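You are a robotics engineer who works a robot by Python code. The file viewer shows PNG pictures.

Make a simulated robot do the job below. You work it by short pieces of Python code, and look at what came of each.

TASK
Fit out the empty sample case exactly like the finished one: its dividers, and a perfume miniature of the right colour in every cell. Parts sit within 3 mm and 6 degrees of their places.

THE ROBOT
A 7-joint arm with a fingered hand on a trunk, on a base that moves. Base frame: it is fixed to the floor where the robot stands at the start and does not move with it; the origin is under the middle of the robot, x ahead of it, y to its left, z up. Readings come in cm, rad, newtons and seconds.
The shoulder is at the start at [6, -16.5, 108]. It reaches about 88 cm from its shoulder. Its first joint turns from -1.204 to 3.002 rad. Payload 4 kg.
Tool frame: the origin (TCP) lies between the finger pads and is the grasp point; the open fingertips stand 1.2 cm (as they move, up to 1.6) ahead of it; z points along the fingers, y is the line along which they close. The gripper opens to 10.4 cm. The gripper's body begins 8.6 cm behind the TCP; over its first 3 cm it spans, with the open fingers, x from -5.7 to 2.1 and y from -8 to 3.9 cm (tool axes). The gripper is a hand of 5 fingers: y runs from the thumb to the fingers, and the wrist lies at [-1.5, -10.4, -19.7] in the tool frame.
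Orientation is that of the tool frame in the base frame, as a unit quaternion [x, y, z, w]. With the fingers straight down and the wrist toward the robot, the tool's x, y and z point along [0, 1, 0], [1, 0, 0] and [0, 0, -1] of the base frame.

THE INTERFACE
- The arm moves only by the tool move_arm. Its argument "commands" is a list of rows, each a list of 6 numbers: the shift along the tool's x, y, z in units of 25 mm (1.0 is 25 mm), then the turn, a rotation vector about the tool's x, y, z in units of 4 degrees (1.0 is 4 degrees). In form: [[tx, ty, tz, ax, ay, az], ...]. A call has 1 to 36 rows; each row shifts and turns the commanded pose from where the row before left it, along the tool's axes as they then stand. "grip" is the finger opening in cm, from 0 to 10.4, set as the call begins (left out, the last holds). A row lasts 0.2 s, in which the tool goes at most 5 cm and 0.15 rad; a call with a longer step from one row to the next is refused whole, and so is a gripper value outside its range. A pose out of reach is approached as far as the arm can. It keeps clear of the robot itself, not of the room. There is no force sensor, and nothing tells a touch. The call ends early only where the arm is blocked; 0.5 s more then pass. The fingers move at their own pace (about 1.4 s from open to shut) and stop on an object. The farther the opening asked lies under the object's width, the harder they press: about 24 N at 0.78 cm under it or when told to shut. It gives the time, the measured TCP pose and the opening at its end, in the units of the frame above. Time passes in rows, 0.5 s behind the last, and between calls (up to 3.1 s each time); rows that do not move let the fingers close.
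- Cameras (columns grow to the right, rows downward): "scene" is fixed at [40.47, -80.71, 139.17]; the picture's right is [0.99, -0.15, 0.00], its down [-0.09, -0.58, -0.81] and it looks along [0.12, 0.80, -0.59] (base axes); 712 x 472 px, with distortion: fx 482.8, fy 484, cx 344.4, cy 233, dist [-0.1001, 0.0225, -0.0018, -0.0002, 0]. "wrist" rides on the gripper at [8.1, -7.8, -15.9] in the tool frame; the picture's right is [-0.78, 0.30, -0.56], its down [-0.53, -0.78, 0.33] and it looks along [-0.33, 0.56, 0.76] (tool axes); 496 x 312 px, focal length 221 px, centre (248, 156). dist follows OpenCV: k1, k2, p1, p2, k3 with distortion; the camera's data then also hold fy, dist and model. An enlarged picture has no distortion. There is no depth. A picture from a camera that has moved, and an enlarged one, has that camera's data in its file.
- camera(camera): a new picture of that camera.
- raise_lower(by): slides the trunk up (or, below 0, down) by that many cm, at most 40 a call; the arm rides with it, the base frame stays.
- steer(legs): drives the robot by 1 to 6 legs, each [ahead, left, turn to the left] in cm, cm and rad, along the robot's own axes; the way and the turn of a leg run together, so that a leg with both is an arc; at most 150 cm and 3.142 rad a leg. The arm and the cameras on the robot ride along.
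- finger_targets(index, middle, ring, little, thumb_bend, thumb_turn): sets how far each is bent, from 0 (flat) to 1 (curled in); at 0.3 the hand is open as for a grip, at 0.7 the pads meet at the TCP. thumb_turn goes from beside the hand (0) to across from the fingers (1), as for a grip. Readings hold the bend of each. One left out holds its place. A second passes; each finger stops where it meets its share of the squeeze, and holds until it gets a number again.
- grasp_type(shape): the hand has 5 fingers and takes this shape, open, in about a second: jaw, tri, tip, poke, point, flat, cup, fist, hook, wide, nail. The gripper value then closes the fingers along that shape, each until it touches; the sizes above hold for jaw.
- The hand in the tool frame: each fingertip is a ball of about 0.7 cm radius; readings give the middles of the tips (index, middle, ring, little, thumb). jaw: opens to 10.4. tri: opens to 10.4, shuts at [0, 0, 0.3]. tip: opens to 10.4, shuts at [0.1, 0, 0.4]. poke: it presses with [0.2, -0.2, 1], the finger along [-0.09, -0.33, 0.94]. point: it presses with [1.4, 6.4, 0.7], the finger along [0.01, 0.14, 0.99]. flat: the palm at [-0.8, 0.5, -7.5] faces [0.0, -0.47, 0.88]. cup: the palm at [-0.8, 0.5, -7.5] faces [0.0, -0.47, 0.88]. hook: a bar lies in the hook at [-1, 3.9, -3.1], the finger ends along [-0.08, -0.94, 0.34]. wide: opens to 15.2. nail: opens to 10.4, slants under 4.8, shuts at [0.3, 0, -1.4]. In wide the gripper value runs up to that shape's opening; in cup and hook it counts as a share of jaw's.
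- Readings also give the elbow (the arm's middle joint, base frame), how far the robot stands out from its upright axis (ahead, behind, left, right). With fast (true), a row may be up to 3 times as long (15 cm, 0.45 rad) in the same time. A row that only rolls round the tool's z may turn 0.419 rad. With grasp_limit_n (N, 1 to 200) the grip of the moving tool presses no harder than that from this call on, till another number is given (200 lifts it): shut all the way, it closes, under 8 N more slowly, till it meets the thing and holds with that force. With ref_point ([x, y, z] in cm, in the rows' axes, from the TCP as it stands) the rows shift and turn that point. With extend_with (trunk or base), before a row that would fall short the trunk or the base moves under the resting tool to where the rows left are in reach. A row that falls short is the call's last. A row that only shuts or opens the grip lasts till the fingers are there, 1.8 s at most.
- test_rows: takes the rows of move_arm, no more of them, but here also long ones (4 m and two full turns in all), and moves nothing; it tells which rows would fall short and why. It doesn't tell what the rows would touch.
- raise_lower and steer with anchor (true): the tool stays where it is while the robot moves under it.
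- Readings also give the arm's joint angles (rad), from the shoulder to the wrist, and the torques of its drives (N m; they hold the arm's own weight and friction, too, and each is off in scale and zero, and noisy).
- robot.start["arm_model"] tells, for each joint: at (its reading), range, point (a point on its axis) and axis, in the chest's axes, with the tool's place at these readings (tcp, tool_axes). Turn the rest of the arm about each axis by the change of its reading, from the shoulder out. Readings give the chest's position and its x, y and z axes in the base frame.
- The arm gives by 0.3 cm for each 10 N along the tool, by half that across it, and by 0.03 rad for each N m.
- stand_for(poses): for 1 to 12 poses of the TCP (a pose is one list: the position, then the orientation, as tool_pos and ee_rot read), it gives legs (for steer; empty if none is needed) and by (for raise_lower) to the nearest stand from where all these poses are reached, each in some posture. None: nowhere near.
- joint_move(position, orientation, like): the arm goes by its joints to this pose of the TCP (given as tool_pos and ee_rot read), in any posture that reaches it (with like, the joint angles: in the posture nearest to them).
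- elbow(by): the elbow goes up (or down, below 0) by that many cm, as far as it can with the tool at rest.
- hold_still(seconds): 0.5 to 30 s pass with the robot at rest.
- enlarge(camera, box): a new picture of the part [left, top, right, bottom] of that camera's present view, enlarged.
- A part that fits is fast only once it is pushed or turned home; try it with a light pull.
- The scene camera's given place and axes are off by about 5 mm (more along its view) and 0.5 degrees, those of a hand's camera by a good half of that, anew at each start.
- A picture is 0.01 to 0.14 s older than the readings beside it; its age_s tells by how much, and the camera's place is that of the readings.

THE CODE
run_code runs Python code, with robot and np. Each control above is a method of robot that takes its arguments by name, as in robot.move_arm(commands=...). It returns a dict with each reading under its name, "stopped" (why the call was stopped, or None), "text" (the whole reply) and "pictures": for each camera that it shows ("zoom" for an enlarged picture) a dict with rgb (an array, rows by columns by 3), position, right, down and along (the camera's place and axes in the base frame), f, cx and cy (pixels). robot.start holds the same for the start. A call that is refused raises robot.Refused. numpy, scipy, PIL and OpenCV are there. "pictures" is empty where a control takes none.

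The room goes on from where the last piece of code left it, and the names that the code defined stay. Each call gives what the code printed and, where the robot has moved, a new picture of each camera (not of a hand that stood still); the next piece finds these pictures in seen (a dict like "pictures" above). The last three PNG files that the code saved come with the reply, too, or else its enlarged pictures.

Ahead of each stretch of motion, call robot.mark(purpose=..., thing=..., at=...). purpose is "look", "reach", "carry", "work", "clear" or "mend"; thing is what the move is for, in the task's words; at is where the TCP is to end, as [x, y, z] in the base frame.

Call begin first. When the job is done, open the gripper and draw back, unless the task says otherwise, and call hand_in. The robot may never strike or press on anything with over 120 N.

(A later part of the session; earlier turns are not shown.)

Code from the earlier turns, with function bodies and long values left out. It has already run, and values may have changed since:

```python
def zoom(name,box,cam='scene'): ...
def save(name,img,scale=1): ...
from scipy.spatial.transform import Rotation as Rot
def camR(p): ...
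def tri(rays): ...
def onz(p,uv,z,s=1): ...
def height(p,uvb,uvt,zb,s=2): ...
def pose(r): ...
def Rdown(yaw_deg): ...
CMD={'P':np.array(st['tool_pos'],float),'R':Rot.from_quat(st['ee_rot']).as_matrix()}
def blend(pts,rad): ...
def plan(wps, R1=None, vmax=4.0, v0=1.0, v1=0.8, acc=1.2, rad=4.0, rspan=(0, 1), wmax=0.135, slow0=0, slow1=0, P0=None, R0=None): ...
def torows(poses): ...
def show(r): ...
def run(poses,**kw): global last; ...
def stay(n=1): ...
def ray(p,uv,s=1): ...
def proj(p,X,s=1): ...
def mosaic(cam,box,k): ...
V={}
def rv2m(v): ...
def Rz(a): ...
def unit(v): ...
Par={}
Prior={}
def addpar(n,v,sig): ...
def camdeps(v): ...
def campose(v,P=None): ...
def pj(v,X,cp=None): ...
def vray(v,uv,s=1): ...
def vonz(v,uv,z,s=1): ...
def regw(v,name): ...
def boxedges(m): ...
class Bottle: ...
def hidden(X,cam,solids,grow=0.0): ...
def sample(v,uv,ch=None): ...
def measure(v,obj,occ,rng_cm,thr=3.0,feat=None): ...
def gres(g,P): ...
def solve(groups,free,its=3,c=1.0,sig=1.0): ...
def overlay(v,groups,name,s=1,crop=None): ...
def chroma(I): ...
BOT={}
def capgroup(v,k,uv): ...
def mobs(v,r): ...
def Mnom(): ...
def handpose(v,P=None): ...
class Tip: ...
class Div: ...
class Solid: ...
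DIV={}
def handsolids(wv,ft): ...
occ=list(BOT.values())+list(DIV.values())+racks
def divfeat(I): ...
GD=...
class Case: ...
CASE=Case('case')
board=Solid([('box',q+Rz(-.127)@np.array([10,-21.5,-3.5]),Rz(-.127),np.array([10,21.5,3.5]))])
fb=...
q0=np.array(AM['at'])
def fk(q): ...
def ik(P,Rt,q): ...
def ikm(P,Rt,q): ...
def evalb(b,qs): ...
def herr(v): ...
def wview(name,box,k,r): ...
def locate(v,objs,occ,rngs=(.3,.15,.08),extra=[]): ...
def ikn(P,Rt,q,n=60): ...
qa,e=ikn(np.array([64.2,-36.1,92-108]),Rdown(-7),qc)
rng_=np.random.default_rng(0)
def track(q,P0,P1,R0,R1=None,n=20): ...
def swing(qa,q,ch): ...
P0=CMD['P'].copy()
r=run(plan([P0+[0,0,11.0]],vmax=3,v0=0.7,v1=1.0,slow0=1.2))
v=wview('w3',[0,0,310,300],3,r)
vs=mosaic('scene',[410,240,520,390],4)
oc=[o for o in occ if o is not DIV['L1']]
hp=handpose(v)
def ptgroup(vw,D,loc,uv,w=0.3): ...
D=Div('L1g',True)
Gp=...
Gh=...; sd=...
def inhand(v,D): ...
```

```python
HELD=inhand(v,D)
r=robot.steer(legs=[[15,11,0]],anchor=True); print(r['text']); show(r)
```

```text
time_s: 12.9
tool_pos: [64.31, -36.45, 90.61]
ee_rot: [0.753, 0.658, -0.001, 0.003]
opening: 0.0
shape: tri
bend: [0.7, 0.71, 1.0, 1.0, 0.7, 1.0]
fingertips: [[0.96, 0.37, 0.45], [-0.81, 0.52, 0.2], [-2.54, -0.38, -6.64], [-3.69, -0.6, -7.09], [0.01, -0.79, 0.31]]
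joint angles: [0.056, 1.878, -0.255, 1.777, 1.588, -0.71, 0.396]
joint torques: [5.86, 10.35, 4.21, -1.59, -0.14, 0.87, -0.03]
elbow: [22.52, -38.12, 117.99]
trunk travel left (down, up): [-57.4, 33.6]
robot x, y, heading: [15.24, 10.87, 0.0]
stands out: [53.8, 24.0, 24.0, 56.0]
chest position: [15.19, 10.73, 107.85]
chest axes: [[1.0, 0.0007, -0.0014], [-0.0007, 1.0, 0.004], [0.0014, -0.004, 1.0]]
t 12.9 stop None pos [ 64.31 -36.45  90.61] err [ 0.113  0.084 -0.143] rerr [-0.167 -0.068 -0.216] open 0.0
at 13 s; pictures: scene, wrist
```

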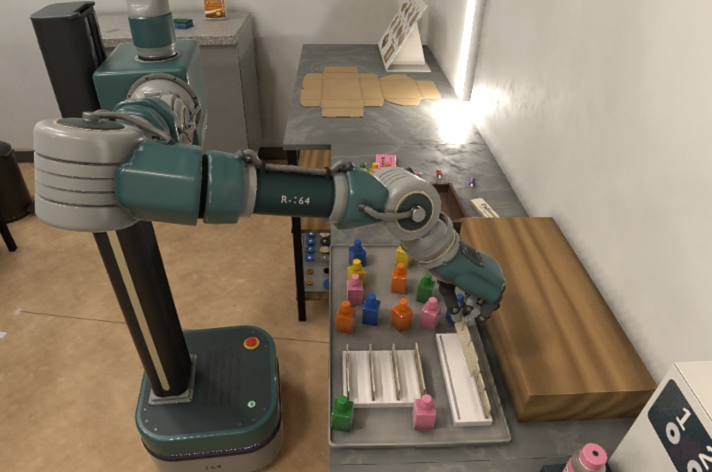

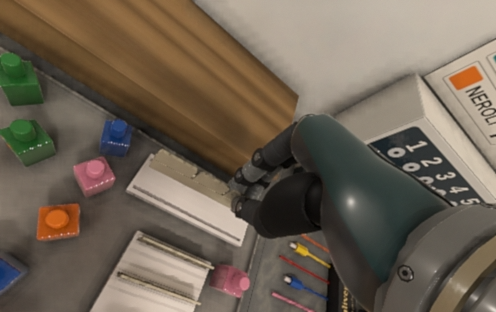

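```python
ps=plan([[70,-14,91],[75.1,10,86]],Rdown(-6.4),rad=15)
print(robot.test_rows(commands=torows(ps))['text'])
qb=np.array(r['joint angles']); ch=np.array(r['chest position'])+[0,-.2,0]
print(fk(qb)[0]+ch)
for tg in [(66,-28,91.5),(67,-24,92),(68,-20,92)]:
    best=[]
    for i in range(80):
        q,e=ikn(np.array(tg)-ch,Rdown(-6.4),np.array([.8,1.2,-.6,1.9,1.1,-1.3,0.6])+rng_.normal(size=7)*[.6,.3,.6,.1,.3,.3,.3])
        if e<1e-4 and q[1]<1.5:
            Pp,dev,tl=swing(qb,q,ch); q2,e2=track(q,np.array(tg)-ch,np.array([75.1,10,82])-ch,Rdown(-6.4))
            best.append((fk(q)[2][3][2]+108,dev,Pp[:,2].min(),tl,np.round(q,2),np.round(q2,2),fk(q2)[2][3]+ch))
    best.sort(key=lambda x:x[0])
    for x in best[::len(best)//7]: print(tg,np.round(x[:4],1),x[4],x[5],np.round(x[6]))
```

```text
every row is in reach
fingertips at the last pose, as now bent (base frame): [[76.0, 10.9, 85.4], [75.9, 9.2, 85.5], [74.8, 7.6, 92.4], [74.5, 6.5, 92.9], [74.7, 10.1, 85.5]]
[ 64.261 -36.349  90.936]
(66, -28, 91.5) [84.6  2.6 90.5  9.9] [ 0.58  0.51  0.37  1.91  0.48 -1.98 -0.08] [ 0.63 -0.07 -0.4   1.71 -0.13 -1.75  0.47] [43. -3. 82.]
(66, -28, 91.5) [92.8  1.5 89.7  1.4] [ 0.42  1.02  0.08  1.91  0.95 -1.61  0.34] [ 0.83  0.23 -0.75  1.71  0.25 -1.72  0.85] [ 47. -12.  86.]
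(66, -28, 91.5) [99.5  1.5 89.8  1.5] [ 0.43  1.27 -0.12  1.91  1.11 -1.39  0.48] [ 0.91  0.3  -0.87  1.71  0.36 -1.69  0.96] [ 48. -14.  89.]
(66, -28, 91.5) [104.    1.5  90.    1.6] [ 0.58  1.41 -0.39  1.91  1.19 -1.25  0.54] [ 0.96  0.34 -0.95  1.71  0.42 -1.67  1.02] [ 48. -16.  90.]
(66, -28, 91.5) [106.    1.8  89.8   2. ] [ 0.82  1.46 -0.67  1.91  1.22 -1.18  0.57] [ 1.04  0.39 -1.06  1.71  0.5  -1.62  1.11] [ 49. -17.  93.]
(66, -28, 91.5) [106.5   2.   89.7   2.3] [ 0.94  1.48 -0.8   1.91  1.23 -1.17  0.57] [ 1.09  0.42 -1.13  1.71  0.55 -1.6   1.16] [ 50. -18.  94.]
(66, -28, 91.5) [107.4   2.3  89.5   3. ] [ 1.17  1.49 -1.05  1.91  1.25 -1.14  0.58] [ 1.21  0.46 -1.28  1.71  0.65 -1.53  1.25] [ 51. -19.  97.]
(66, -28, 91.5) [109.4   3.9  87.9   6.7] [ 1.99  1.5  -1.92  1.91  1.28 -1.08  0.6 ] [ 1.69  0.45 -1.9   1.71  0.96 -1.2   1.57] [ 52. -19. 111.]
(67, -24, 92) [86.   2.1 89.2  5.1] [ 0.57  0.61  0.19  1.96  0.59 -1.92  0.15] [ 0.7   0.05 -0.53  1.71  0.02 -1.76  0.62] [44. -7. 83.]
(67, -24, 92) [96.3  2.6 89.   2.6] [ 0.56  1.12 -0.18  1.96  0.99 -1.54  0.52] [ 0.89  0.29 -0.85  1.71  0.34 -1.7   0.94] [ 48. -14.  88.]
(67, -24, 92) [98.9  2.5 89.1  2.8] [ 0.62  1.2  -0.3   1.96  1.05 -1.46  0.57] [ 0.93  0.32 -0.9   1.71  0.38 -1.68  0.99] [ 48. -15.  89.]
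(67, -24, 92) [100.9   2.5  89.2   3. ] [ 0.69  1.27 -0.41  1.96  1.09 -1.4   0.61] [ 0.96  0.35 -0.95  1.71  0.42 -1.67  1.02] [ 49. -16.  90.]
(67, -24, 92) [103.2   2.6  89.2   3.3] [ 0.83  1.33 -0.6   1.96  1.13 -1.33  0.64] [ 1.02  0.38 -1.03  1.71  0.48 -1.63  1.09] [ 49. -17.  92.]
(67, -24, 92) [104.3   2.7  89.1   3.6] [ 0.93  1.36 -0.73  1.96  1.15 -1.29  0.66] [ 1.07  0.41 -1.1   1.71  0.53 -1.61  1.13] [ 50. -17.  93.]
(67, -24, 92) [105.7   2.9  89.    4.2] [ 1.09  1.39 -0.92  1.96  1.17 -1.25  0.68] [ 1.15  0.44 -1.21  1.71  0.6  -1.56  1.21] [ 50. -18.  96.]
(67, -24, 92) [108.    3.6  88.4   6. ] [ 1.5   1.42 -1.37  1.96  1.21 -1.18  0.71] [ 1.39  0.48 -1.52  1.71  0.78 -1.42  1.38] [ 52. -20. 102.]
(68, -20, 92) [85.3  3.3 88.1  5. ] [ 0.62  0.52  0.12  1.99  0.5  -1.97  0.18] [ 0.68  0.03 -0.5   1.71 -0.01 -1.76  0.59] [44. -6. 83.]
(68, -20, 92) [93.8  3.7 87.8  3.7] [ 0.65  0.97 -0.23  1.99  0.88 -1.66  0.56] [ 0.87  0.28 -0.82  1.71  0.31 -1.71  0.91] [ 47. -13.  88.]
(68, -20, 92) [96.6  3.7 87.9  4.2] [ 0.71  1.07 -0.36  1.99  0.95 -1.57  0.63] [ 0.92  0.32 -0.89  1.71  0.38 -1.69  0.98] [ 48. -15.  89.]
(68, -20, 92) [98.3  3.7 88.   4.4] [ 0.76  1.13 -0.44  1.99  0.99 -1.52  0.66] [ 0.95  0.34 -0.94  1.71  0.41 -1.67  1.02] [ 48. -15.  90.]
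(68, -20, 92) [100.5   3.7  88.1   4.8] [ 0.85  1.19 -0.58  1.99  1.03 -1.45  0.7 ] [ 1.01  0.37 -1.01  1.71  0.47 -1.64  1.07] [ 49. -16.  92.]
(68, -20, 92) [102.7   3.7  88.1   5.3] [ 0.98  1.25 -0.76  1.99  1.07 -1.39  0.74] [ 1.08  0.41 -1.11  1.71  0.54 -1.6   1.14] [ 50. -18.  94.]
(68, -20, 92) [105.1   3.9  87.9   6.1] [ 1.18  1.3  -1.    1.99  1.11 -1.32  0.78] [ 1.19  0.45 -1.26  1.71  0.63 -1.54  1.24] [ 51. -19.  97.]
(68, -20, 92) [107.7   4.4  87.5   7.8] [ 1.48  1.33 -1.35  1.99  1.15 -1.24  0.82] [ 1.38  0.48 -1.5   1.71  0.77 -1.43  1.38] [ 52. -20. 102.]
at 13 s; pictures: scene, wrist
```

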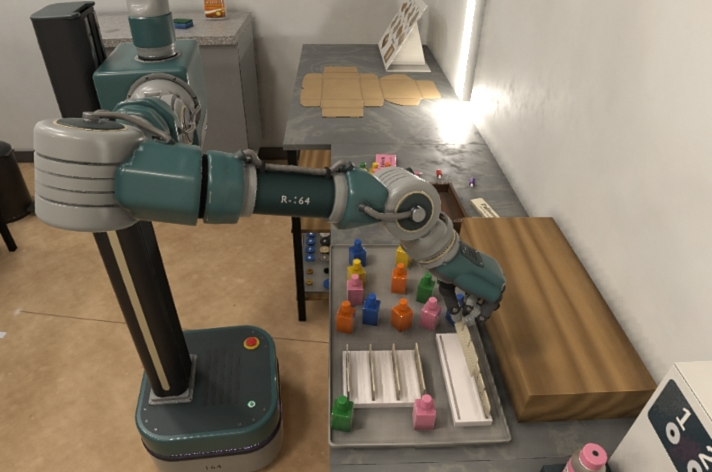

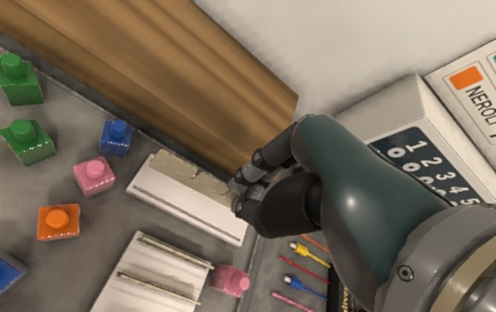

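```python
print('check',track(q0,fk(q0)[0],np.array([62.5,-36.3,93-108]),Rdown(0),Rdown(-6))[0])
def simseq(q,seq,ch):
    P,Rr=fk(q)[:2]
    for p,y in seq:
        zs=[];
        P1=np.array(p)-ch; R1=Rdown(y); rv=Rot.from_matrix(Rr.T@R1).as_rotvec(); mx=0
        for t in np.linspace(0,1,21)[1:]:
            qn,e=ikn(P+(P1-P)*t,Rr@rv2m(rv*t),q); mx=max(mx,np.abs(qn-q).max()); q=qn; zs.append(fk(q)[2][3]+ch)
        P,Rr=P1,R1; print('  ',p,y,np.round(q,2),'elbow',np.round(zs[-1]),'e %.3f step %.2f'%(e,mx))
    return q
seq=[((75.1,10,87),-6),((75.1,10,80),-6),((75.1,10,87),-6),((68,-37,87),-7),((68,-37,80),-7),((68,-37,88),-7),((78,10,87),-4),((78,10,80),-4),((78,10,86),-4),((59,-36,87),-7),((59,-36,80),-7),((59,-36,88),-7),((76,5,87),86),((76,5,80),86),((76,5,87),86),((48,-35,87),-7),((48,-35,80),-7),((48,-35,88),-7),((77,14,87),86),((50,-23,87),19),((50,-23,82),19),((74,4,88),41)]
print('direct');simseq(qb,seq,ch)
q,e=ikn(np.array([67,-24,92])-ch,Rdown(-6.4),np.array([1.6,1.43,-1.48,1.96,1.22,-1.17,.71])); print('B',q);simseq(q,seq,ch)
```

```text
check [-0.725  2.272  0.383  1.519  1.8   -0.592  0.553]
direct
   (75.1, 10, 87) -6 [-1.15  2.57  1.08  1.75  1.14 -1.11  1.6 ] elbow [ 48. -23. 119.] e 0.330 step 0.15
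   (75.1, 10, 80) -6 [-1.15  2.57  0.94  1.76  1.02 -1.    1.77] elbow [ 48. -23. 119.] e 0.488 step 0.01
   (75.1, 10, 87) -6 [-1.15  2.57  1.08  1.75  1.14 -1.11  1.6 ] elbow [ 48. -23. 119.] e 0.330 step 0.01
   (68, -37, 87) -7 [-0.89  1.67  0.79  1.63  1.43 -0.85  0.33] elbow [ 26. -39. 110.] e 0.000 step 0.09
   (68, -37, 80) -7 [-1.03  1.71  0.7   1.6   1.39 -0.63  0.41] elbow [ 27. -39. 110.] e 0.000 step 0.01
   (68, -37, 88) -7 [-0.87  1.66  0.8   1.63  1.44 -0.88  0.33] elbow [ 26. -39. 110.] e 0.000 step 0.01
   (78, 10, 87) -4 [-1.15  2.57  1.07  1.65  1.18 -1.04  1.5 ] elbow [ 48. -23. 119.] e 0.390 step 0.09
   (78, 10, 80) -4 [-1.15  2.57  0.94  1.66  1.05 -0.92  1.67] elbow [ 48. -23. 119.] e 0.544 step 0.01
   (78, 10, 86) -4 [-1.15  2.57  1.05  1.65  1.16 -1.02  1.52] elbow [ 48. -23. 119.] e 0.409 step 0.01
   (59, -36, 87) -7 [-0.73  1.3   0.86  1.92  1.25 -1.13  0.29] elbow [ 17. -39. 101.] e 0.000 step 0.11
   (59, -36, 80) -7 [-0.77  1.29  0.69  1.89  1.16 -0.92  0.33] elbow [ 17. -39. 101.] e 0.000 step 0.01
   (59, -36, 88) -7 [-0.72  1.3   0.88  1.92  1.26 -1.15  0.29] elbow [ 17. -39. 102.] e 0.000 step 0.01
   (76, 5, 87) 86 [-1.15  2.57  0.87  1.28  2.74 -0.89 -1.28] elbow [ 48. -23. 119.] e 0.201 step 0.13
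   (76, 5, 80) 86 [-1.15  2.57  0.75  1.28  2.86 -0.77 -1.44] elbow [ 48. -23. 119.] e 0.382 step 0.01
   (76, 5, 87) 86 [-1.15  2.57  0.87  1.28  2.74 -0.89 -1.28] elbow [ 48. -23. 119.] e 0.201 step 0.01
   (48, -35, 87) -7 [ 0.22  2.37 -1.01  2.19  2.57 -0.04 -0.5 ] elbow [ 17. -30. 131.] e 0.000 step 0.13
   (48, -35, 80) -7 [ 0.07  2.21 -1.02  2.16  2.54  0.14 -0.54] elbow [ 21. -34. 127.] e 0.000 step 0.01
   (48, -35, 88) -7 [ 0.24  2.4  -1.    2.19  2.57 -0.07 -0.5 ] elbow [ 16. -30. 131.] e 0.000 step 0.01
   (77, 14, 87) 86 [-1.15  2.57  0.99  1.25  2.63 -0.83 -1.11] elbow [ 48. -23. 119.] e 0.513 step 0.14
   (50, -23, 87) 19 [ 0.2   2.29 -0.78  2.34  2.19 -0.13 -0.36] elbow [ 18. -32. 129.] e 0.000 step 0.12
   (50, -23, 82) 19 [-0.05  2.26 -0.75  2.32  2.16  0.08 -0.37] elbow [ 24. -33. 128.] e 0.000 step 0.01
   (74, 4, 88) 41 [-0.98  2.57  0.71  1.72  1.92 -0.4   0.19] elbow [ 46. -23. 123.] e 0.000 step 0.33
B [ 1.596  1.423 -1.483  1.958  1.213 -1.164  0.715]
   (75.1, 10, 87) -6 [ 1.54  0.49 -1.56  1.72  0.91 -1.43  1.38] elbow [ 52. -20. 107.] e 0.000 step 0.05
   (75.1, 10, 80) -6 [ 1.43  0.48 -1.63  1.69  0.79 -1.34  1.44] elbow [ 52. -20. 103.] e 0.000 step 0.01
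   (75.1, 10, 87) -6 [ 1.54  0.49 -1.56  1.72  0.91 -1.43  1.38] elbow [ 52. -20. 107.] e 0.000 step 0.01
   (68, -37, 87) -7 [ 1.51  1.5  -1.54  1.63  1.38 -0.92  0.32] elbow [ 25. -39. 108.] e 0.000 step 0.09
   (68, -37, 80) -7 [ 1.4   1.47 -1.63  1.6   1.32 -0.72  0.37] elbow [ 26. -39. 107.] e 0.000 step 0.01
   (68, -37, 88) -7 [ 1.52  1.5  -1.53  1.63  1.38 -0.94  0.31] elbow [ 25. -39. 108.] e 0.000 step 0.01
   (78, 10, 87) -4 [ 1.54  0.47 -1.56  1.61  0.93 -1.35  1.28] elbow [ 52. -19. 107.] e 0.000 step 0.08
   (78, 10, 80) -4 [ 1.43  0.45 -1.62  1.58  0.82 -1.26  1.34] elbow [ 52. -19. 104.] e 0.000 step 0.01
   (78, 10, 86) -4 [ 1.52  0.47 -1.57  1.61  0.91 -1.34  1.29] elbow [ 52. -19. 106.] e 0.000 step 0.00
   (59, -36, 87) -7 [ 1.52  1.76 -1.57  1.92  1.35 -0.91  0.36] elbow [ 17. -39. 108.] e 0.000 step 0.09
   (59, -36, 80) -7 [ 1.43  1.73 -1.71  1.89  1.24 -0.7   0.45] elbow [ 18. -39. 108.] e 0.000 step 0.01
   (59, -36, 88) -7 [ 1.53  1.76 -1.55  1.92  1.37 -0.94  0.35] elbow [ 17. -39. 108.] e 0.000 step 0.01
   (76, 5, 87) 86 [ 1.49  0.61 -1.47  1.26  2.   -1.19 -0.94] elbow [ 50. -23. 106.] e 0.000 step 0.09
   (76, 5, 80) 86 [ 1.38  0.59 -1.49  1.23  1.97 -1.1  -1.02] elbow [ 50. -23. 103.] e 0.000 step 0.01
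   (76, 5, 87) 86 [ 1.49  0.61 -1.47  1.26  2.   -1.19 -0.94] elbow [ 50. -23. 106.] e 0.000 step 0.01
   (48, -35, 87) -7 [ 1.51  2.11 -1.58  2.19  1.4  -0.87  0.27] elbow [  5. -36. 109.] e 0.000 step 0.12
   (48, -35, 80) -7 [ 1.49  2.07 -1.81  2.16  1.22 -0.67  0.35] elbow [  7. -36. 109.] e 0.000 step 0.01
   (48, -35, 88) -7 [ 1.52  2.11 -1.55  2.19  1.43 -0.9   0.26] elbow [  5. -36. 109.] e 0.000 step 0.01
   (77, 14, 87) 86 [ 1.48  0.4  -1.45  1.16  1.93 -1.15 -0.83] elbow [ 53. -17. 105.] e 0.000 step 0.15
   (50, -23, 87) 19 [ 1.51  1.96 -1.58  2.34  1.51 -0.87  0.06] elbow [ 10. -38. 109.] e 0.000 step 0.13
   (50, -23, 82) 19 [ 1.46  1.93 -1.72  2.32  1.37 -0.71  0.1 ] elbow [ 11. -38. 109.] e 0.000 step 0.01
   (74, 4, 88) 41 [ 1.58  0.79 -1.59  1.73  1.42 -0.92  0.27] elbow [ 46. -28. 108.] e 0.000 step 0.06
at 13 s; pictures: none, as the robot has not moved
```

```python
tg=np.array([66.5,-25,92.5]); Rt=Rdown(-6.4)
q,e=ikn(tg-ch,Rt,np.array([1.62,1.43,-1.5,1.96,1.22,-1.17,.71])); Pp,dev,tl=swing(qb,q,ch); print(q,dev,tl,Pp[::4])
r=robot.joint_move(position=tg.tolist(),orientation=Rot.from_matrix(Rt).as_quat().tolist(),like=q.tolist())
CMD['P'],CMD['R']=tg.copy(),Rt.copy(); print(r['text']); show(r)
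```

```text
[ 1.623  1.449 -1.497  1.955  1.236 -1.163  0.681] 3.470382154904172 6.144245169678449 [[ 64.261 -36.349  90.936]
 [ 62.421 -36.521  89.925]
 [ 62.2   -34.606  88.898]
 [ 63.234 -31.433  88.75 ]
 [ 64.872 -27.937  89.931]
 [ 66.5   -25.     92.5  ]]
time_s: 16.6
tool_pos: [66.38, -24.93, 92.57]
ee_rot: [0.747, 0.665, 0.0, -0.002]
opening: 0.0
shape: tri
bend: [0.7, 0.71, 1.0, 1.0, 0.7, 1.0]
fingertips: [[0.96, 0.37, 0.45], [-0.81, 0.52, 0.2], [-2.54, -0.38, -6.64], [-3.69, -0.6, -7.09], [0.08, -0.82, 0.3]]
joint angles: [1.159, 1.428, -0.988, 1.965, 1.196, -1.236, 0.668]
joint torques: [6.99, 4.22, 4.63, 0.28, -0.18, 0.88, -0.1]
elbow: [27.3, -39.01, 106.59]
trunk travel left (down, up): [-57.4, 33.6]
robot x, y, heading: [15.23, 10.87, 0.0]
stands out: [55.9, 24.0, 24.0, 57.2]
chest position: [15.17, 10.69, 108.17]
chest axes: [[1.0, 0.0007, -0.0017], [-0.0007, 1.0, 0.0039], [0.0017, -0.0039, 1.0]]
t 16.6 stop None pos [ 66.38 -24.93  92.57] err [-0.12  0.07  0.07] rerr [ 0.171  0.153 -0.247] open 0.0
at 17 s; pictures: scene, wrist
```

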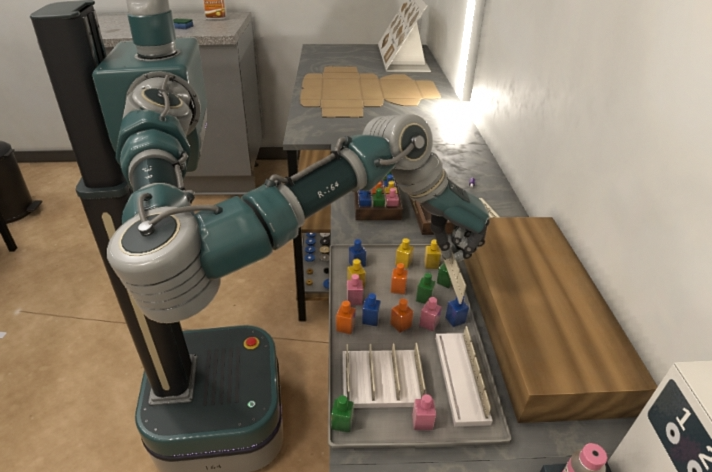

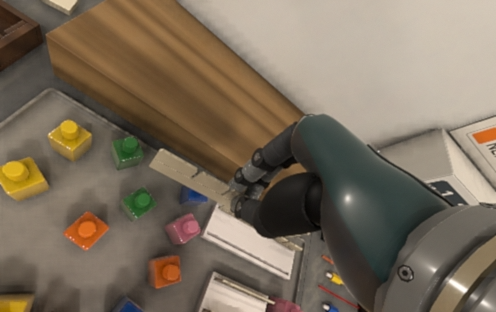

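```python
simseq(np.array(r['joint angles']),seq,ch)
def wview(name,box,k,r):
    v=mosaic('wrist',box,k); v['pp']='p'+name; addpar('p'+name,[0]*6,[.15,.15,.15,.004,.004,.004]); v['read']=r; v['cmd']=dict(CMD); v['solids']=handsolids(v,r['fingertips']); V[name]=v; mobs(v,r); return v
v=wview('w4',[0,0,310,300],3,r)
vs=mosaic('scene',[415,215,500,330],4); V['s4']=vs
G4,sd=locate(v,list(BOT.values()),oc,rngs=(.4,.2,.1))
hp=handpose(v); print(Par['pw4'],'hand',hp[0],'read',r['tool_pos'],'cmd',CMD['P'],np.degrees(herr(v)[1]))
def setheld(name,v,H,sig):
    p,Rh=handpose(v); t=p+Rh@H[0]; Rr=Rh@H[1]; yaw=np.arctan2(Rr[1,0],Rr[0,0]); rv=Rot.from_matrix(Rz(-yaw)@Rr).as_rotvec()
    addpar(name,[*t,yaw+rv[2],rv[0],rv[1]],sig)
setheld('L1g',v,HELD,[.3,.3,.3,.1,.1,.2]); vs['solids']=handsolids(v,r['fingertips'])
for rng in(.4,.25,.15,.08,.05):
    Gh=[measure(x,D,[],rng,thr=2) for x in (v,vs)]; sd=solve(Gh,['L1g'],c=max(.7,rng*10))
print(Par['L1g'],np.degrees(Par['L1g'][3:]),sd)
print(inhand(v,D))
overlay(v,Gh+G4,'a',1.5); overlay(vs,Gh,'b',2.5)
```

```text
(75.1, 10, 87) -6 [ 1.27  0.45 -1.22  1.72  0.71 -1.61  1.21] elbow [ 51. -19.  99.] e 0.000 step 0.05
   (75.1, 10, 80) -6 [ 1.17  0.46 -1.29  1.69  0.61 -1.5   1.25] elbow [ 50. -19.  96.] e 0.000 step 0.01
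   (75.1, 10, 87) -6 [ 1.27  0.45 -1.22  1.72  0.71 -1.61  1.21] elbow [ 51. -19.  99.] e 0.000 step 0.01
   (68, -37, 87) -7 [ 1.05  1.49 -1.05  1.63  1.35 -0.95  0.31] elbow [ 25. -39. 107.] e 0.000 step 0.08
   (68, -37, 80) -7 [ 0.94  1.47 -1.13  1.6   1.29 -0.77  0.35] elbow [ 26. -39. 106.] e 0.000 step 0.01
   (68, -37, 88) -7 [ 1.06  1.49 -1.03  1.63  1.36 -0.98  0.3 ] elbow [ 25. -39. 107.] e 0.000 step 0.01
   (78, 10, 87) -4 [ 1.28  0.42 -1.21  1.61  0.72 -1.54  1.12] elbow [ 52. -18. 100.] e 0.000 step 0.08
   (78, 10, 80) -4 [ 1.18  0.43 -1.27  1.58  0.63 -1.42  1.15] elbow [ 51. -18.  96.] e 0.000 step 0.01
   (78, 10, 86) -4 [ 1.27  0.42 -1.22  1.61  0.71 -1.52  1.12] elbow [ 52. -18.  99.] e 0.000 step 0.01
   (59, -36, 87) -7 [ 0.98  1.79 -1.13  1.92  1.41 -0.79  0.39] elbow [ 17. -39. 112.] e 0.000 step 0.09
   (59, -36, 80) -7 [ 0.91  1.74 -1.25  1.89  1.26 -0.61  0.49] elbow [ 19. -39. 111.] e 0.000 step 0.01
   (59, -36, 88) -7 [ 0.99  1.79 -1.11  1.92  1.43 -0.82  0.38] elbow [ 17. -39. 112.] e 0.000 step 0.01
   (76, 5, 87) 86 [ 1.28  0.55 -1.09  1.26  1.73 -1.38 -0.88] elbow [ 50. -22. 100.] e 0.000 step 0.09
   (76, 5, 80) 86 [ 1.18  0.54 -1.12  1.23  1.7  -1.28 -0.96] elbow [ 49. -22.  97.] e 0.000 step 0.01
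   (76, 5, 87) 86 [ 1.28  0.55 -1.09  1.26  1.73 -1.38 -0.88] elbow [ 50. -22. 100.] e 0.000 step 0.01
   (48, -35, 87) -7 [ 0.95  2.15 -1.28  2.19  1.51 -0.56  0.32] elbow [  8. -35. 118.] e 0.000 step 0.12
   (48, -35, 80) -7 [ 0.95  2.05 -1.48  2.16  1.19 -0.42  0.54] elbow [ 10. -37. 116.] e 0.000 step 0.02
   (48, -35, 88) -7 [ 0.95  2.16 -1.25  2.19  1.55 -0.58  0.3 ] elbow [  7. -35. 119.] e 0.000 step 0.02
   (77, 14, 87) 86 [ 1.28  0.34 -1.06  1.16  1.61 -1.36 -0.79] elbow [ 53. -15. 100.] e 0.000 step 0.15
   (50, -23, 87) 19 [ 0.85  2.02 -1.1   2.34  1.61 -0.58  0.07] elbow [ 12. -37. 117.] e 0.000 step 0.13
   (50, -23, 82) 19 [ 0.79  1.95 -1.22  2.32  1.39 -0.47  0.19] elbow [ 14. -38. 116.] e 0.000 step 0.01
   (74, 4, 88) 41 [ 1.19  0.72 -1.04  1.73  1.21 -1.23  0.18] elbow [ 46. -27.  99.] e 0.000 step 0.07
[-0.123 -0.108  0.159 -0.002  0.001 -0.001] hand [ 66.308 -25.03   92.657] read [66.38, -24.93, 92.57] cmd [ 66.5 -25.   92.5] [ 0.129  0.179 -0.243]
[ 66.232 -25.136  92.931  -0.084  -0.004   0.063] [-4.823 -0.257  3.62 ] {'L1g': array([0.012, 0.007, 0.027, 0.002, 0.004, 0.003])}
(array([-0.113, -0.063, -0.274]), array([[ 0.031,  0.999,  0.008],
       [ 0.998, -0.032,  0.06 ],
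       [ 0.06 ,  0.006, -0.998]]))
at 17 s; pictures: a.png, b.png
```

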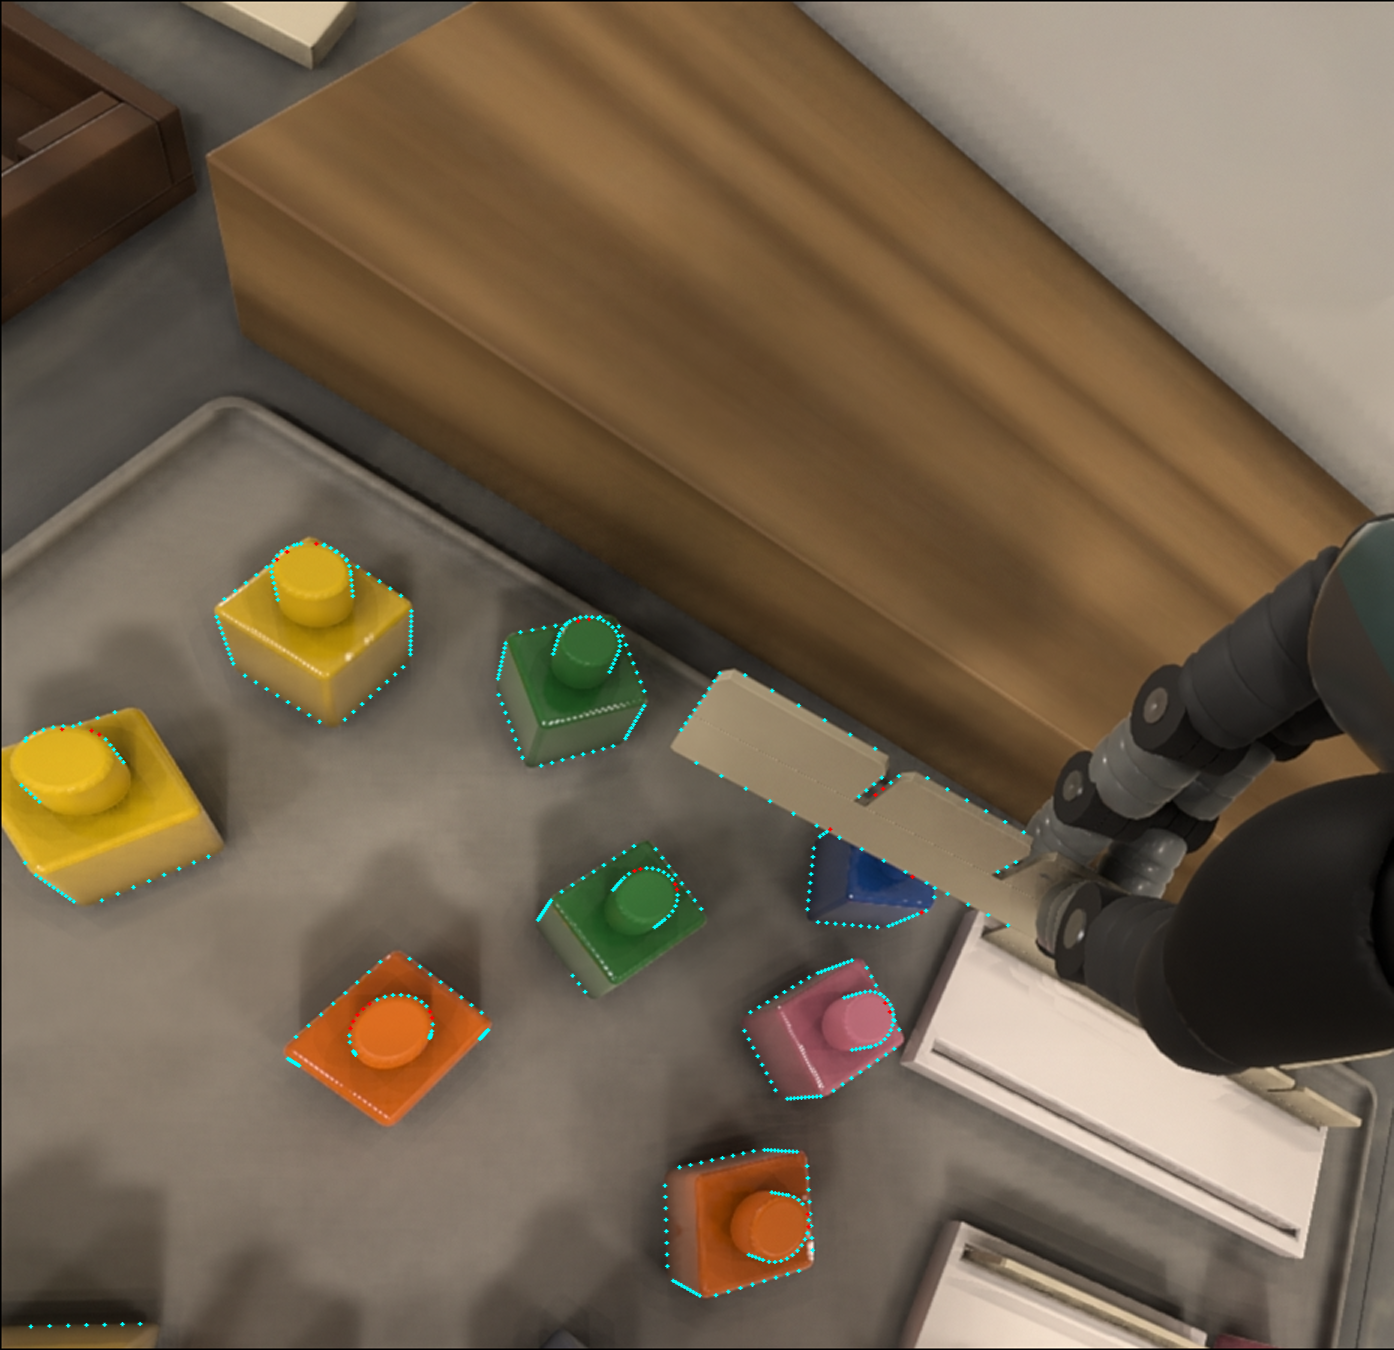

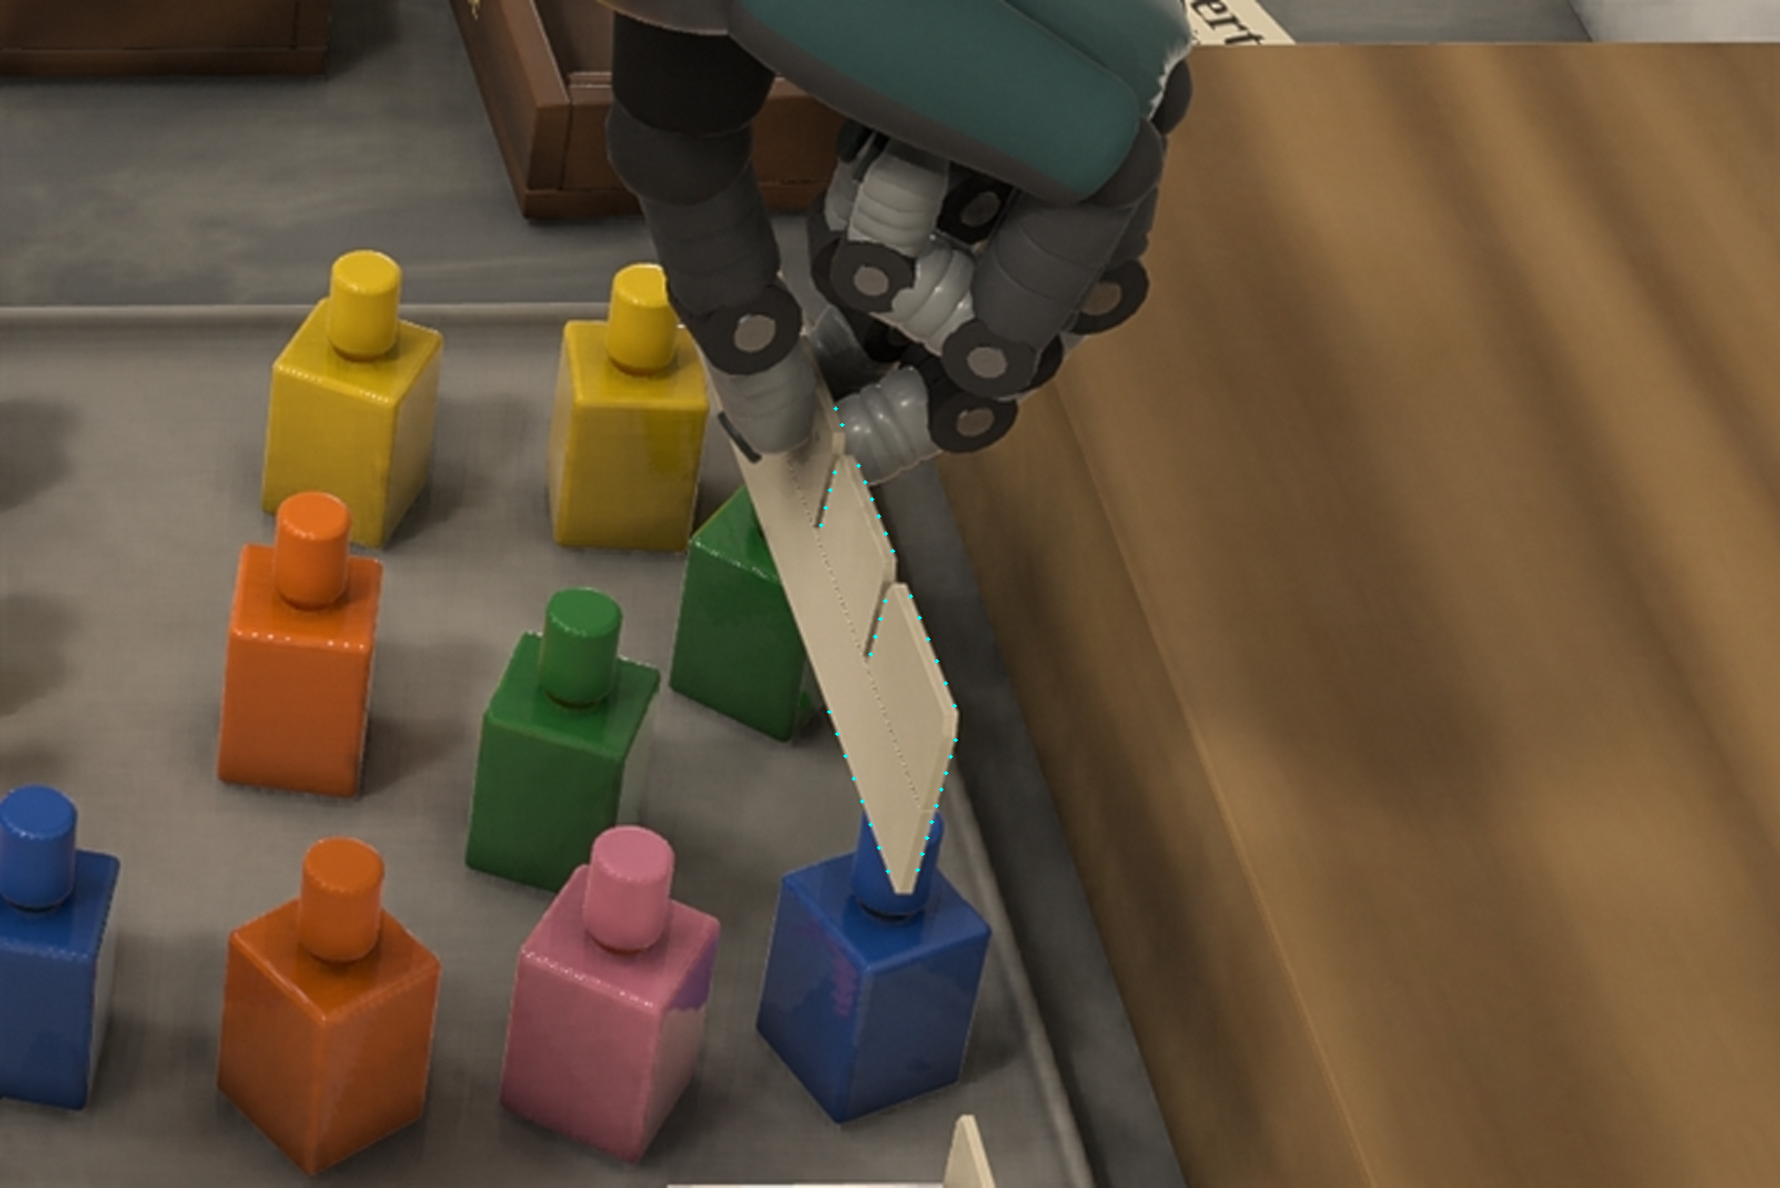

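```python
HELD=inhand(v,D); EP,ER=herr(v)
def casept(x,y,z=0): q=Par['case']; return q[:3]+Rz(q[3])@np.array([x,y,z])
def handfor(t,Rr,H): Rh=Rr@H[1].T; return t-Rh@H[0],Rh
pt,Rt=handfor(casept(-1.545,0,3.55+1.0),Rz(Par['case'][3]),HELD); print(pt)
pc=pt-EP; Rc=rv2m(-ER)@Rt
ps=plan([pc+[-.5,-3,6],pc],Rc,vmax=4,v1=0.6,rad=8)
r=run(ps); print(r['joint angles'],r['elbow'],r['fingertips'])
v=wview('w5',[40,40,330,300],3,r); vs=mosaic('scene',[395,150,490,245],5); V['s5']=vs
save('a',v['rgb'],1.7); save('b',vs['rgb'],2)
```

```text
[75.238 10.11  83.776]
t 19.6 stop None pos [75.28 10.22 83.6 ] err [-0.15   0.08  -0.019] rerr [ 0.31   0.04  -0.071] open 0.0
[1.199, 0.466, -1.265, 1.758, 0.583, -1.543, 1.265] [50.36, -19.1, 97.34] [[0.96, 0.37, 0.45], [-0.81, 0.52, 0.2], [-2.54, -0.38, -6.64], [-3.69, -0.6, -7.09], [0.15, -0.64, 0.27]]
at 20 s; pictures: scene, wrist, a.png, b.png
```

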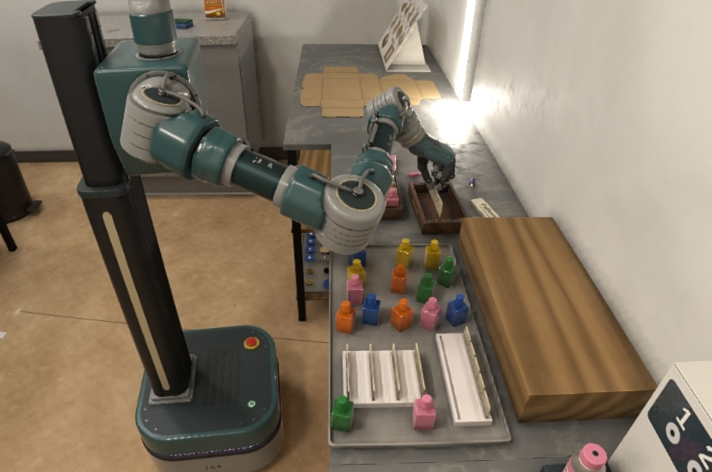

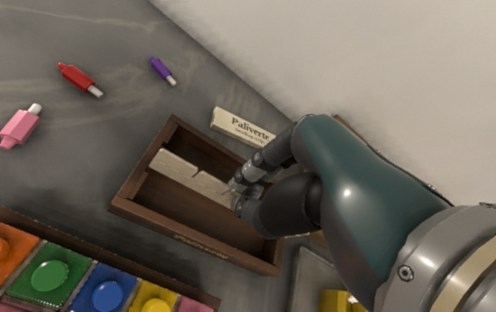

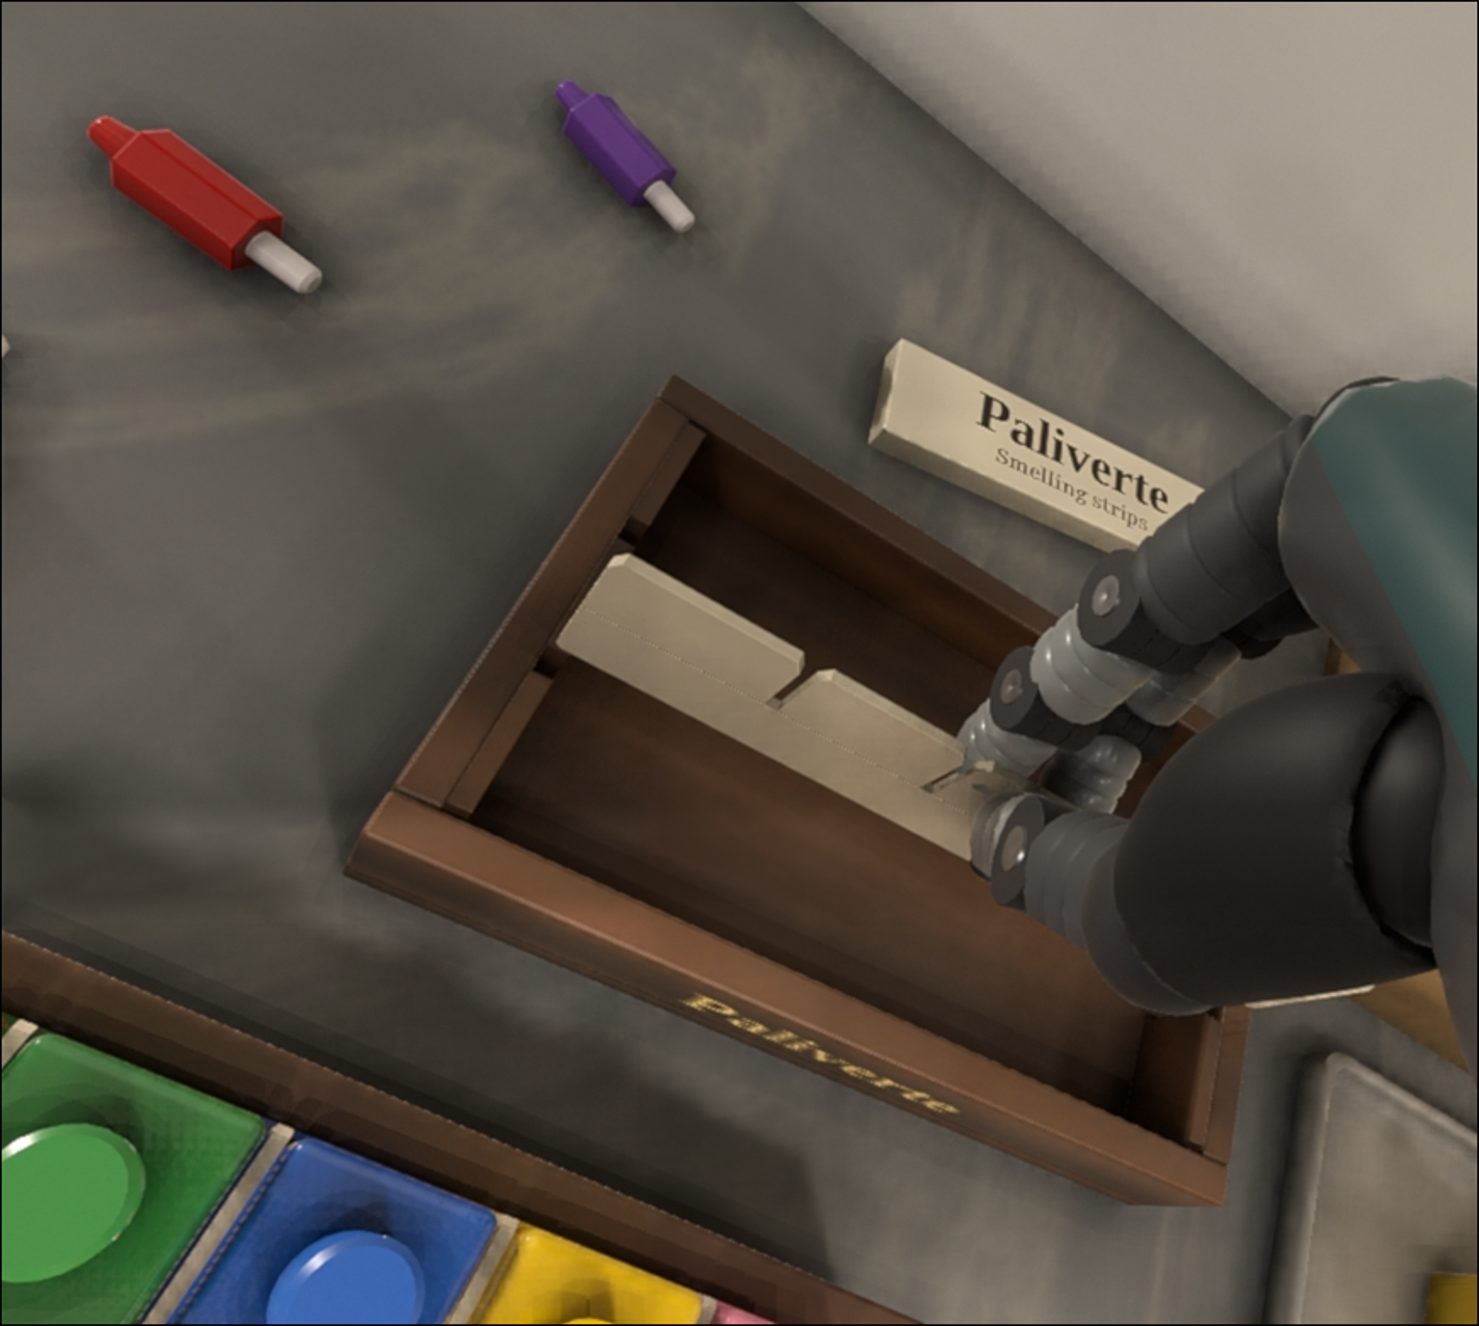

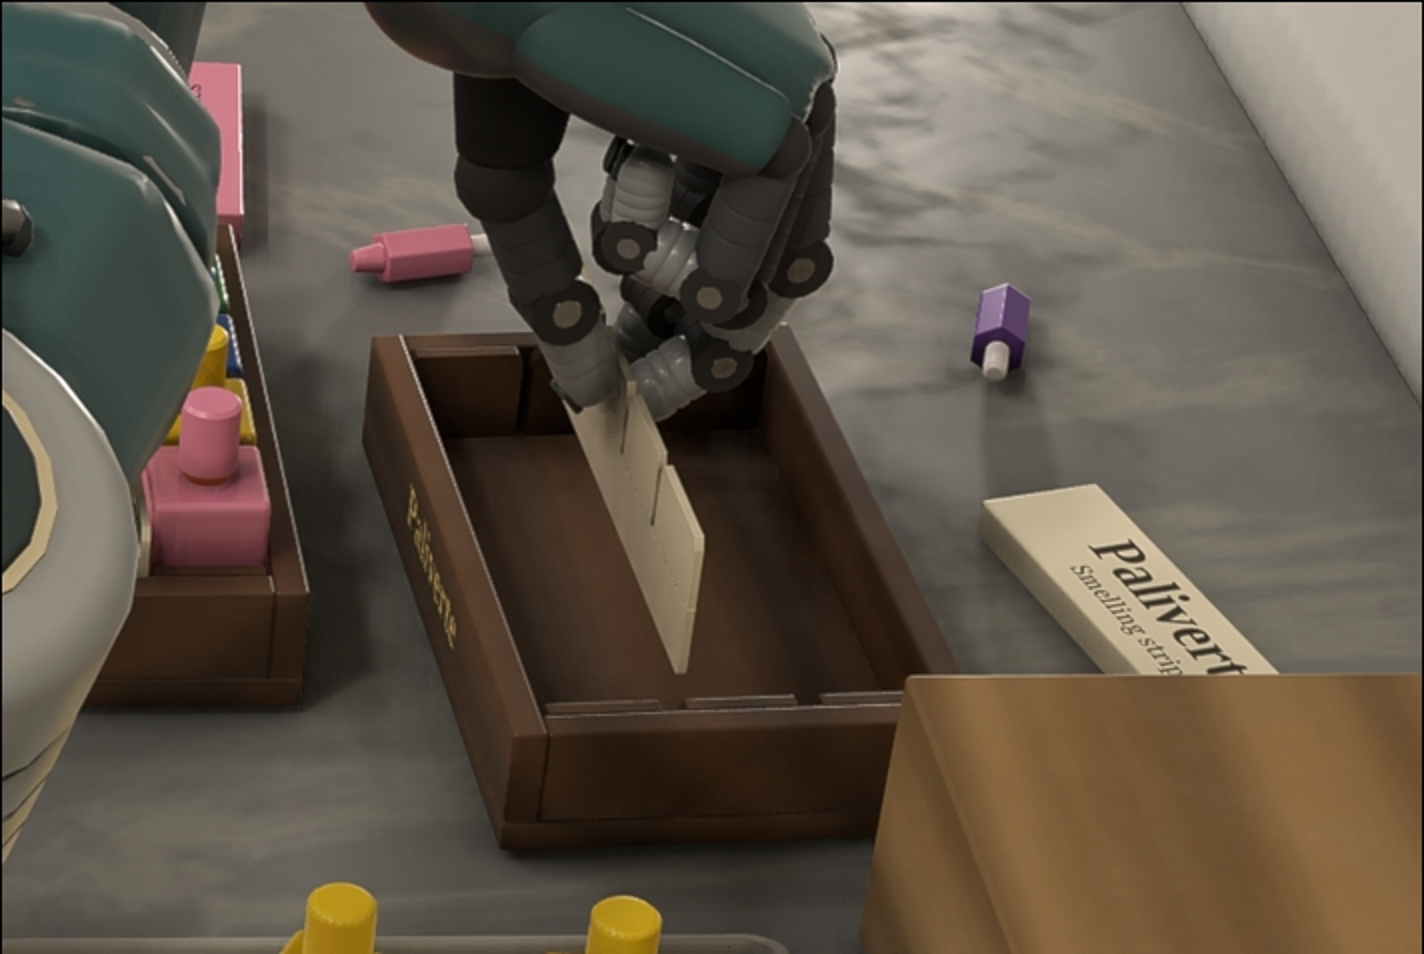

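```python
def csegs(s,P):
    W,L,t,H,fl,pt,pd,p,g=P['cdim']; S=[]
    for k in(-1,1):
        S+=[((k*W,-L,0),(k*W,L,0),(k,0,1),40),((-W,k*L,0),(W,k*L,0),(0,k,1),26),((k*(W-t),-L+t+.5,0),(k*(W-t),L-t-.5,0),(-k,0,1),40),((-W+t,k*(L-t),0),(W-t,k*(L-t),0),(0,-k,1),26)]
        for j in(-1,1): S+=[((k*W,j*L,-.1),(k*W,j*L,-H+.1),(k,j,0),7)]
    return S
Case.segs=csegs
class Solid:
    def __init__(s,sol): s.sol=sol
    def solids(s,P): return s.sol
vs['solids']=handsolids(v,r['fingertips'])+[('box',np.array([55,-10,97.]),np.eye(3),np.array([7,14,8.]))]
HELD0=HELD; setheld('L1h',v,HELD,[.3,.3,.3,.1,.1,.2]); D=Div('L1h',True)
for rng in(.5,.3,.15,.08,.06):
    g5=measure(v,CASE,[D,board],rng,thr=1.5); solve([g5],['pw5'],c=max(.7,rng*10))
print(Par['pw5'])
setheld('L1h',v,HELD,[.3,.3,.3,.1,.1,.2])
Prior['case']=(Par['case'].copy(),np.array([1,1,1,.1]))
for rng in(.3,.15,.08,.06):
    GC=[measure(V['s0'],CASE,[board,fb],rng,thr=2),measure(V['w4'],CASE,[board],rng,thr=1.5),measure(v,CASE,[D,board],rng,thr=1.5)]
    Gh=[measure(x,D,[],rng,thr=2) for x in (v,vs)]
    sd=solve(GC+Gh,['L1h','case','cdim','pw5'],c=max(.7,rng*10))
for k in sd: print(k,np.round(Par[k],3).tolist(),np.round(sd[k],3).tolist())
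def rel(D):
    q=Par['case']; t,Rr=D.pose(Par); return Rz(-q[3])@(t-q[:3]),np.degrees(Rot.from_matrix(Rz(-q[3])@Rr).as_rotvec())
print(rel(D),inhand(v,D),herr(v))
overlay(v,GC+Gh,'a',2.5,[180,200,830,730]); overlay(V['s0'],GC,'b',3,[500,200,880,550]); overlay(V['w4'],GC,'c',3,[0,0,200,250])
```

```text
[-0.248 -0.223  0.05   0.002 -0.007 -0.001]
L1h [75.103, 9.849, 84.053, -0.076, 0.003, 0.004] [0.02, 0.038, 0.035, 0.002, 0.005, 0.003]
case [76.621, 9.812, 79.517, -0.079] [0.015, 0.029, 0.022, 0.001]
cdim [5.305, 8.779, 0.781, 3.1, 0.6, 0.35, 0.25, 3.09, 0.15] [0.007, 0.012, 0.008, 0.2, 0.2, 0.15, 0.15, 0.02, 0.05]
pw5 [-0.158, -0.2, 0.127, -0.001, -0.002, -0.004] [0.042, 0.065, 0.047, 0.002, 0.002, 0.001]
(array([-1.517, -0.082,  4.537]), array([0.17 , 0.233, 0.172])) (array([-0.108, -0.04 , -0.279]), array([[ 0.034,  0.999,  0.006],
       [ 0.997, -0.034,  0.069],
       [ 0.069,  0.004, -0.998]])) (array([-0.258, -0.188,  0.16 ]), array([ 0.002, -0.002, -0.004]))
at 20 s; pictures: a.png, b.png, c.png
```

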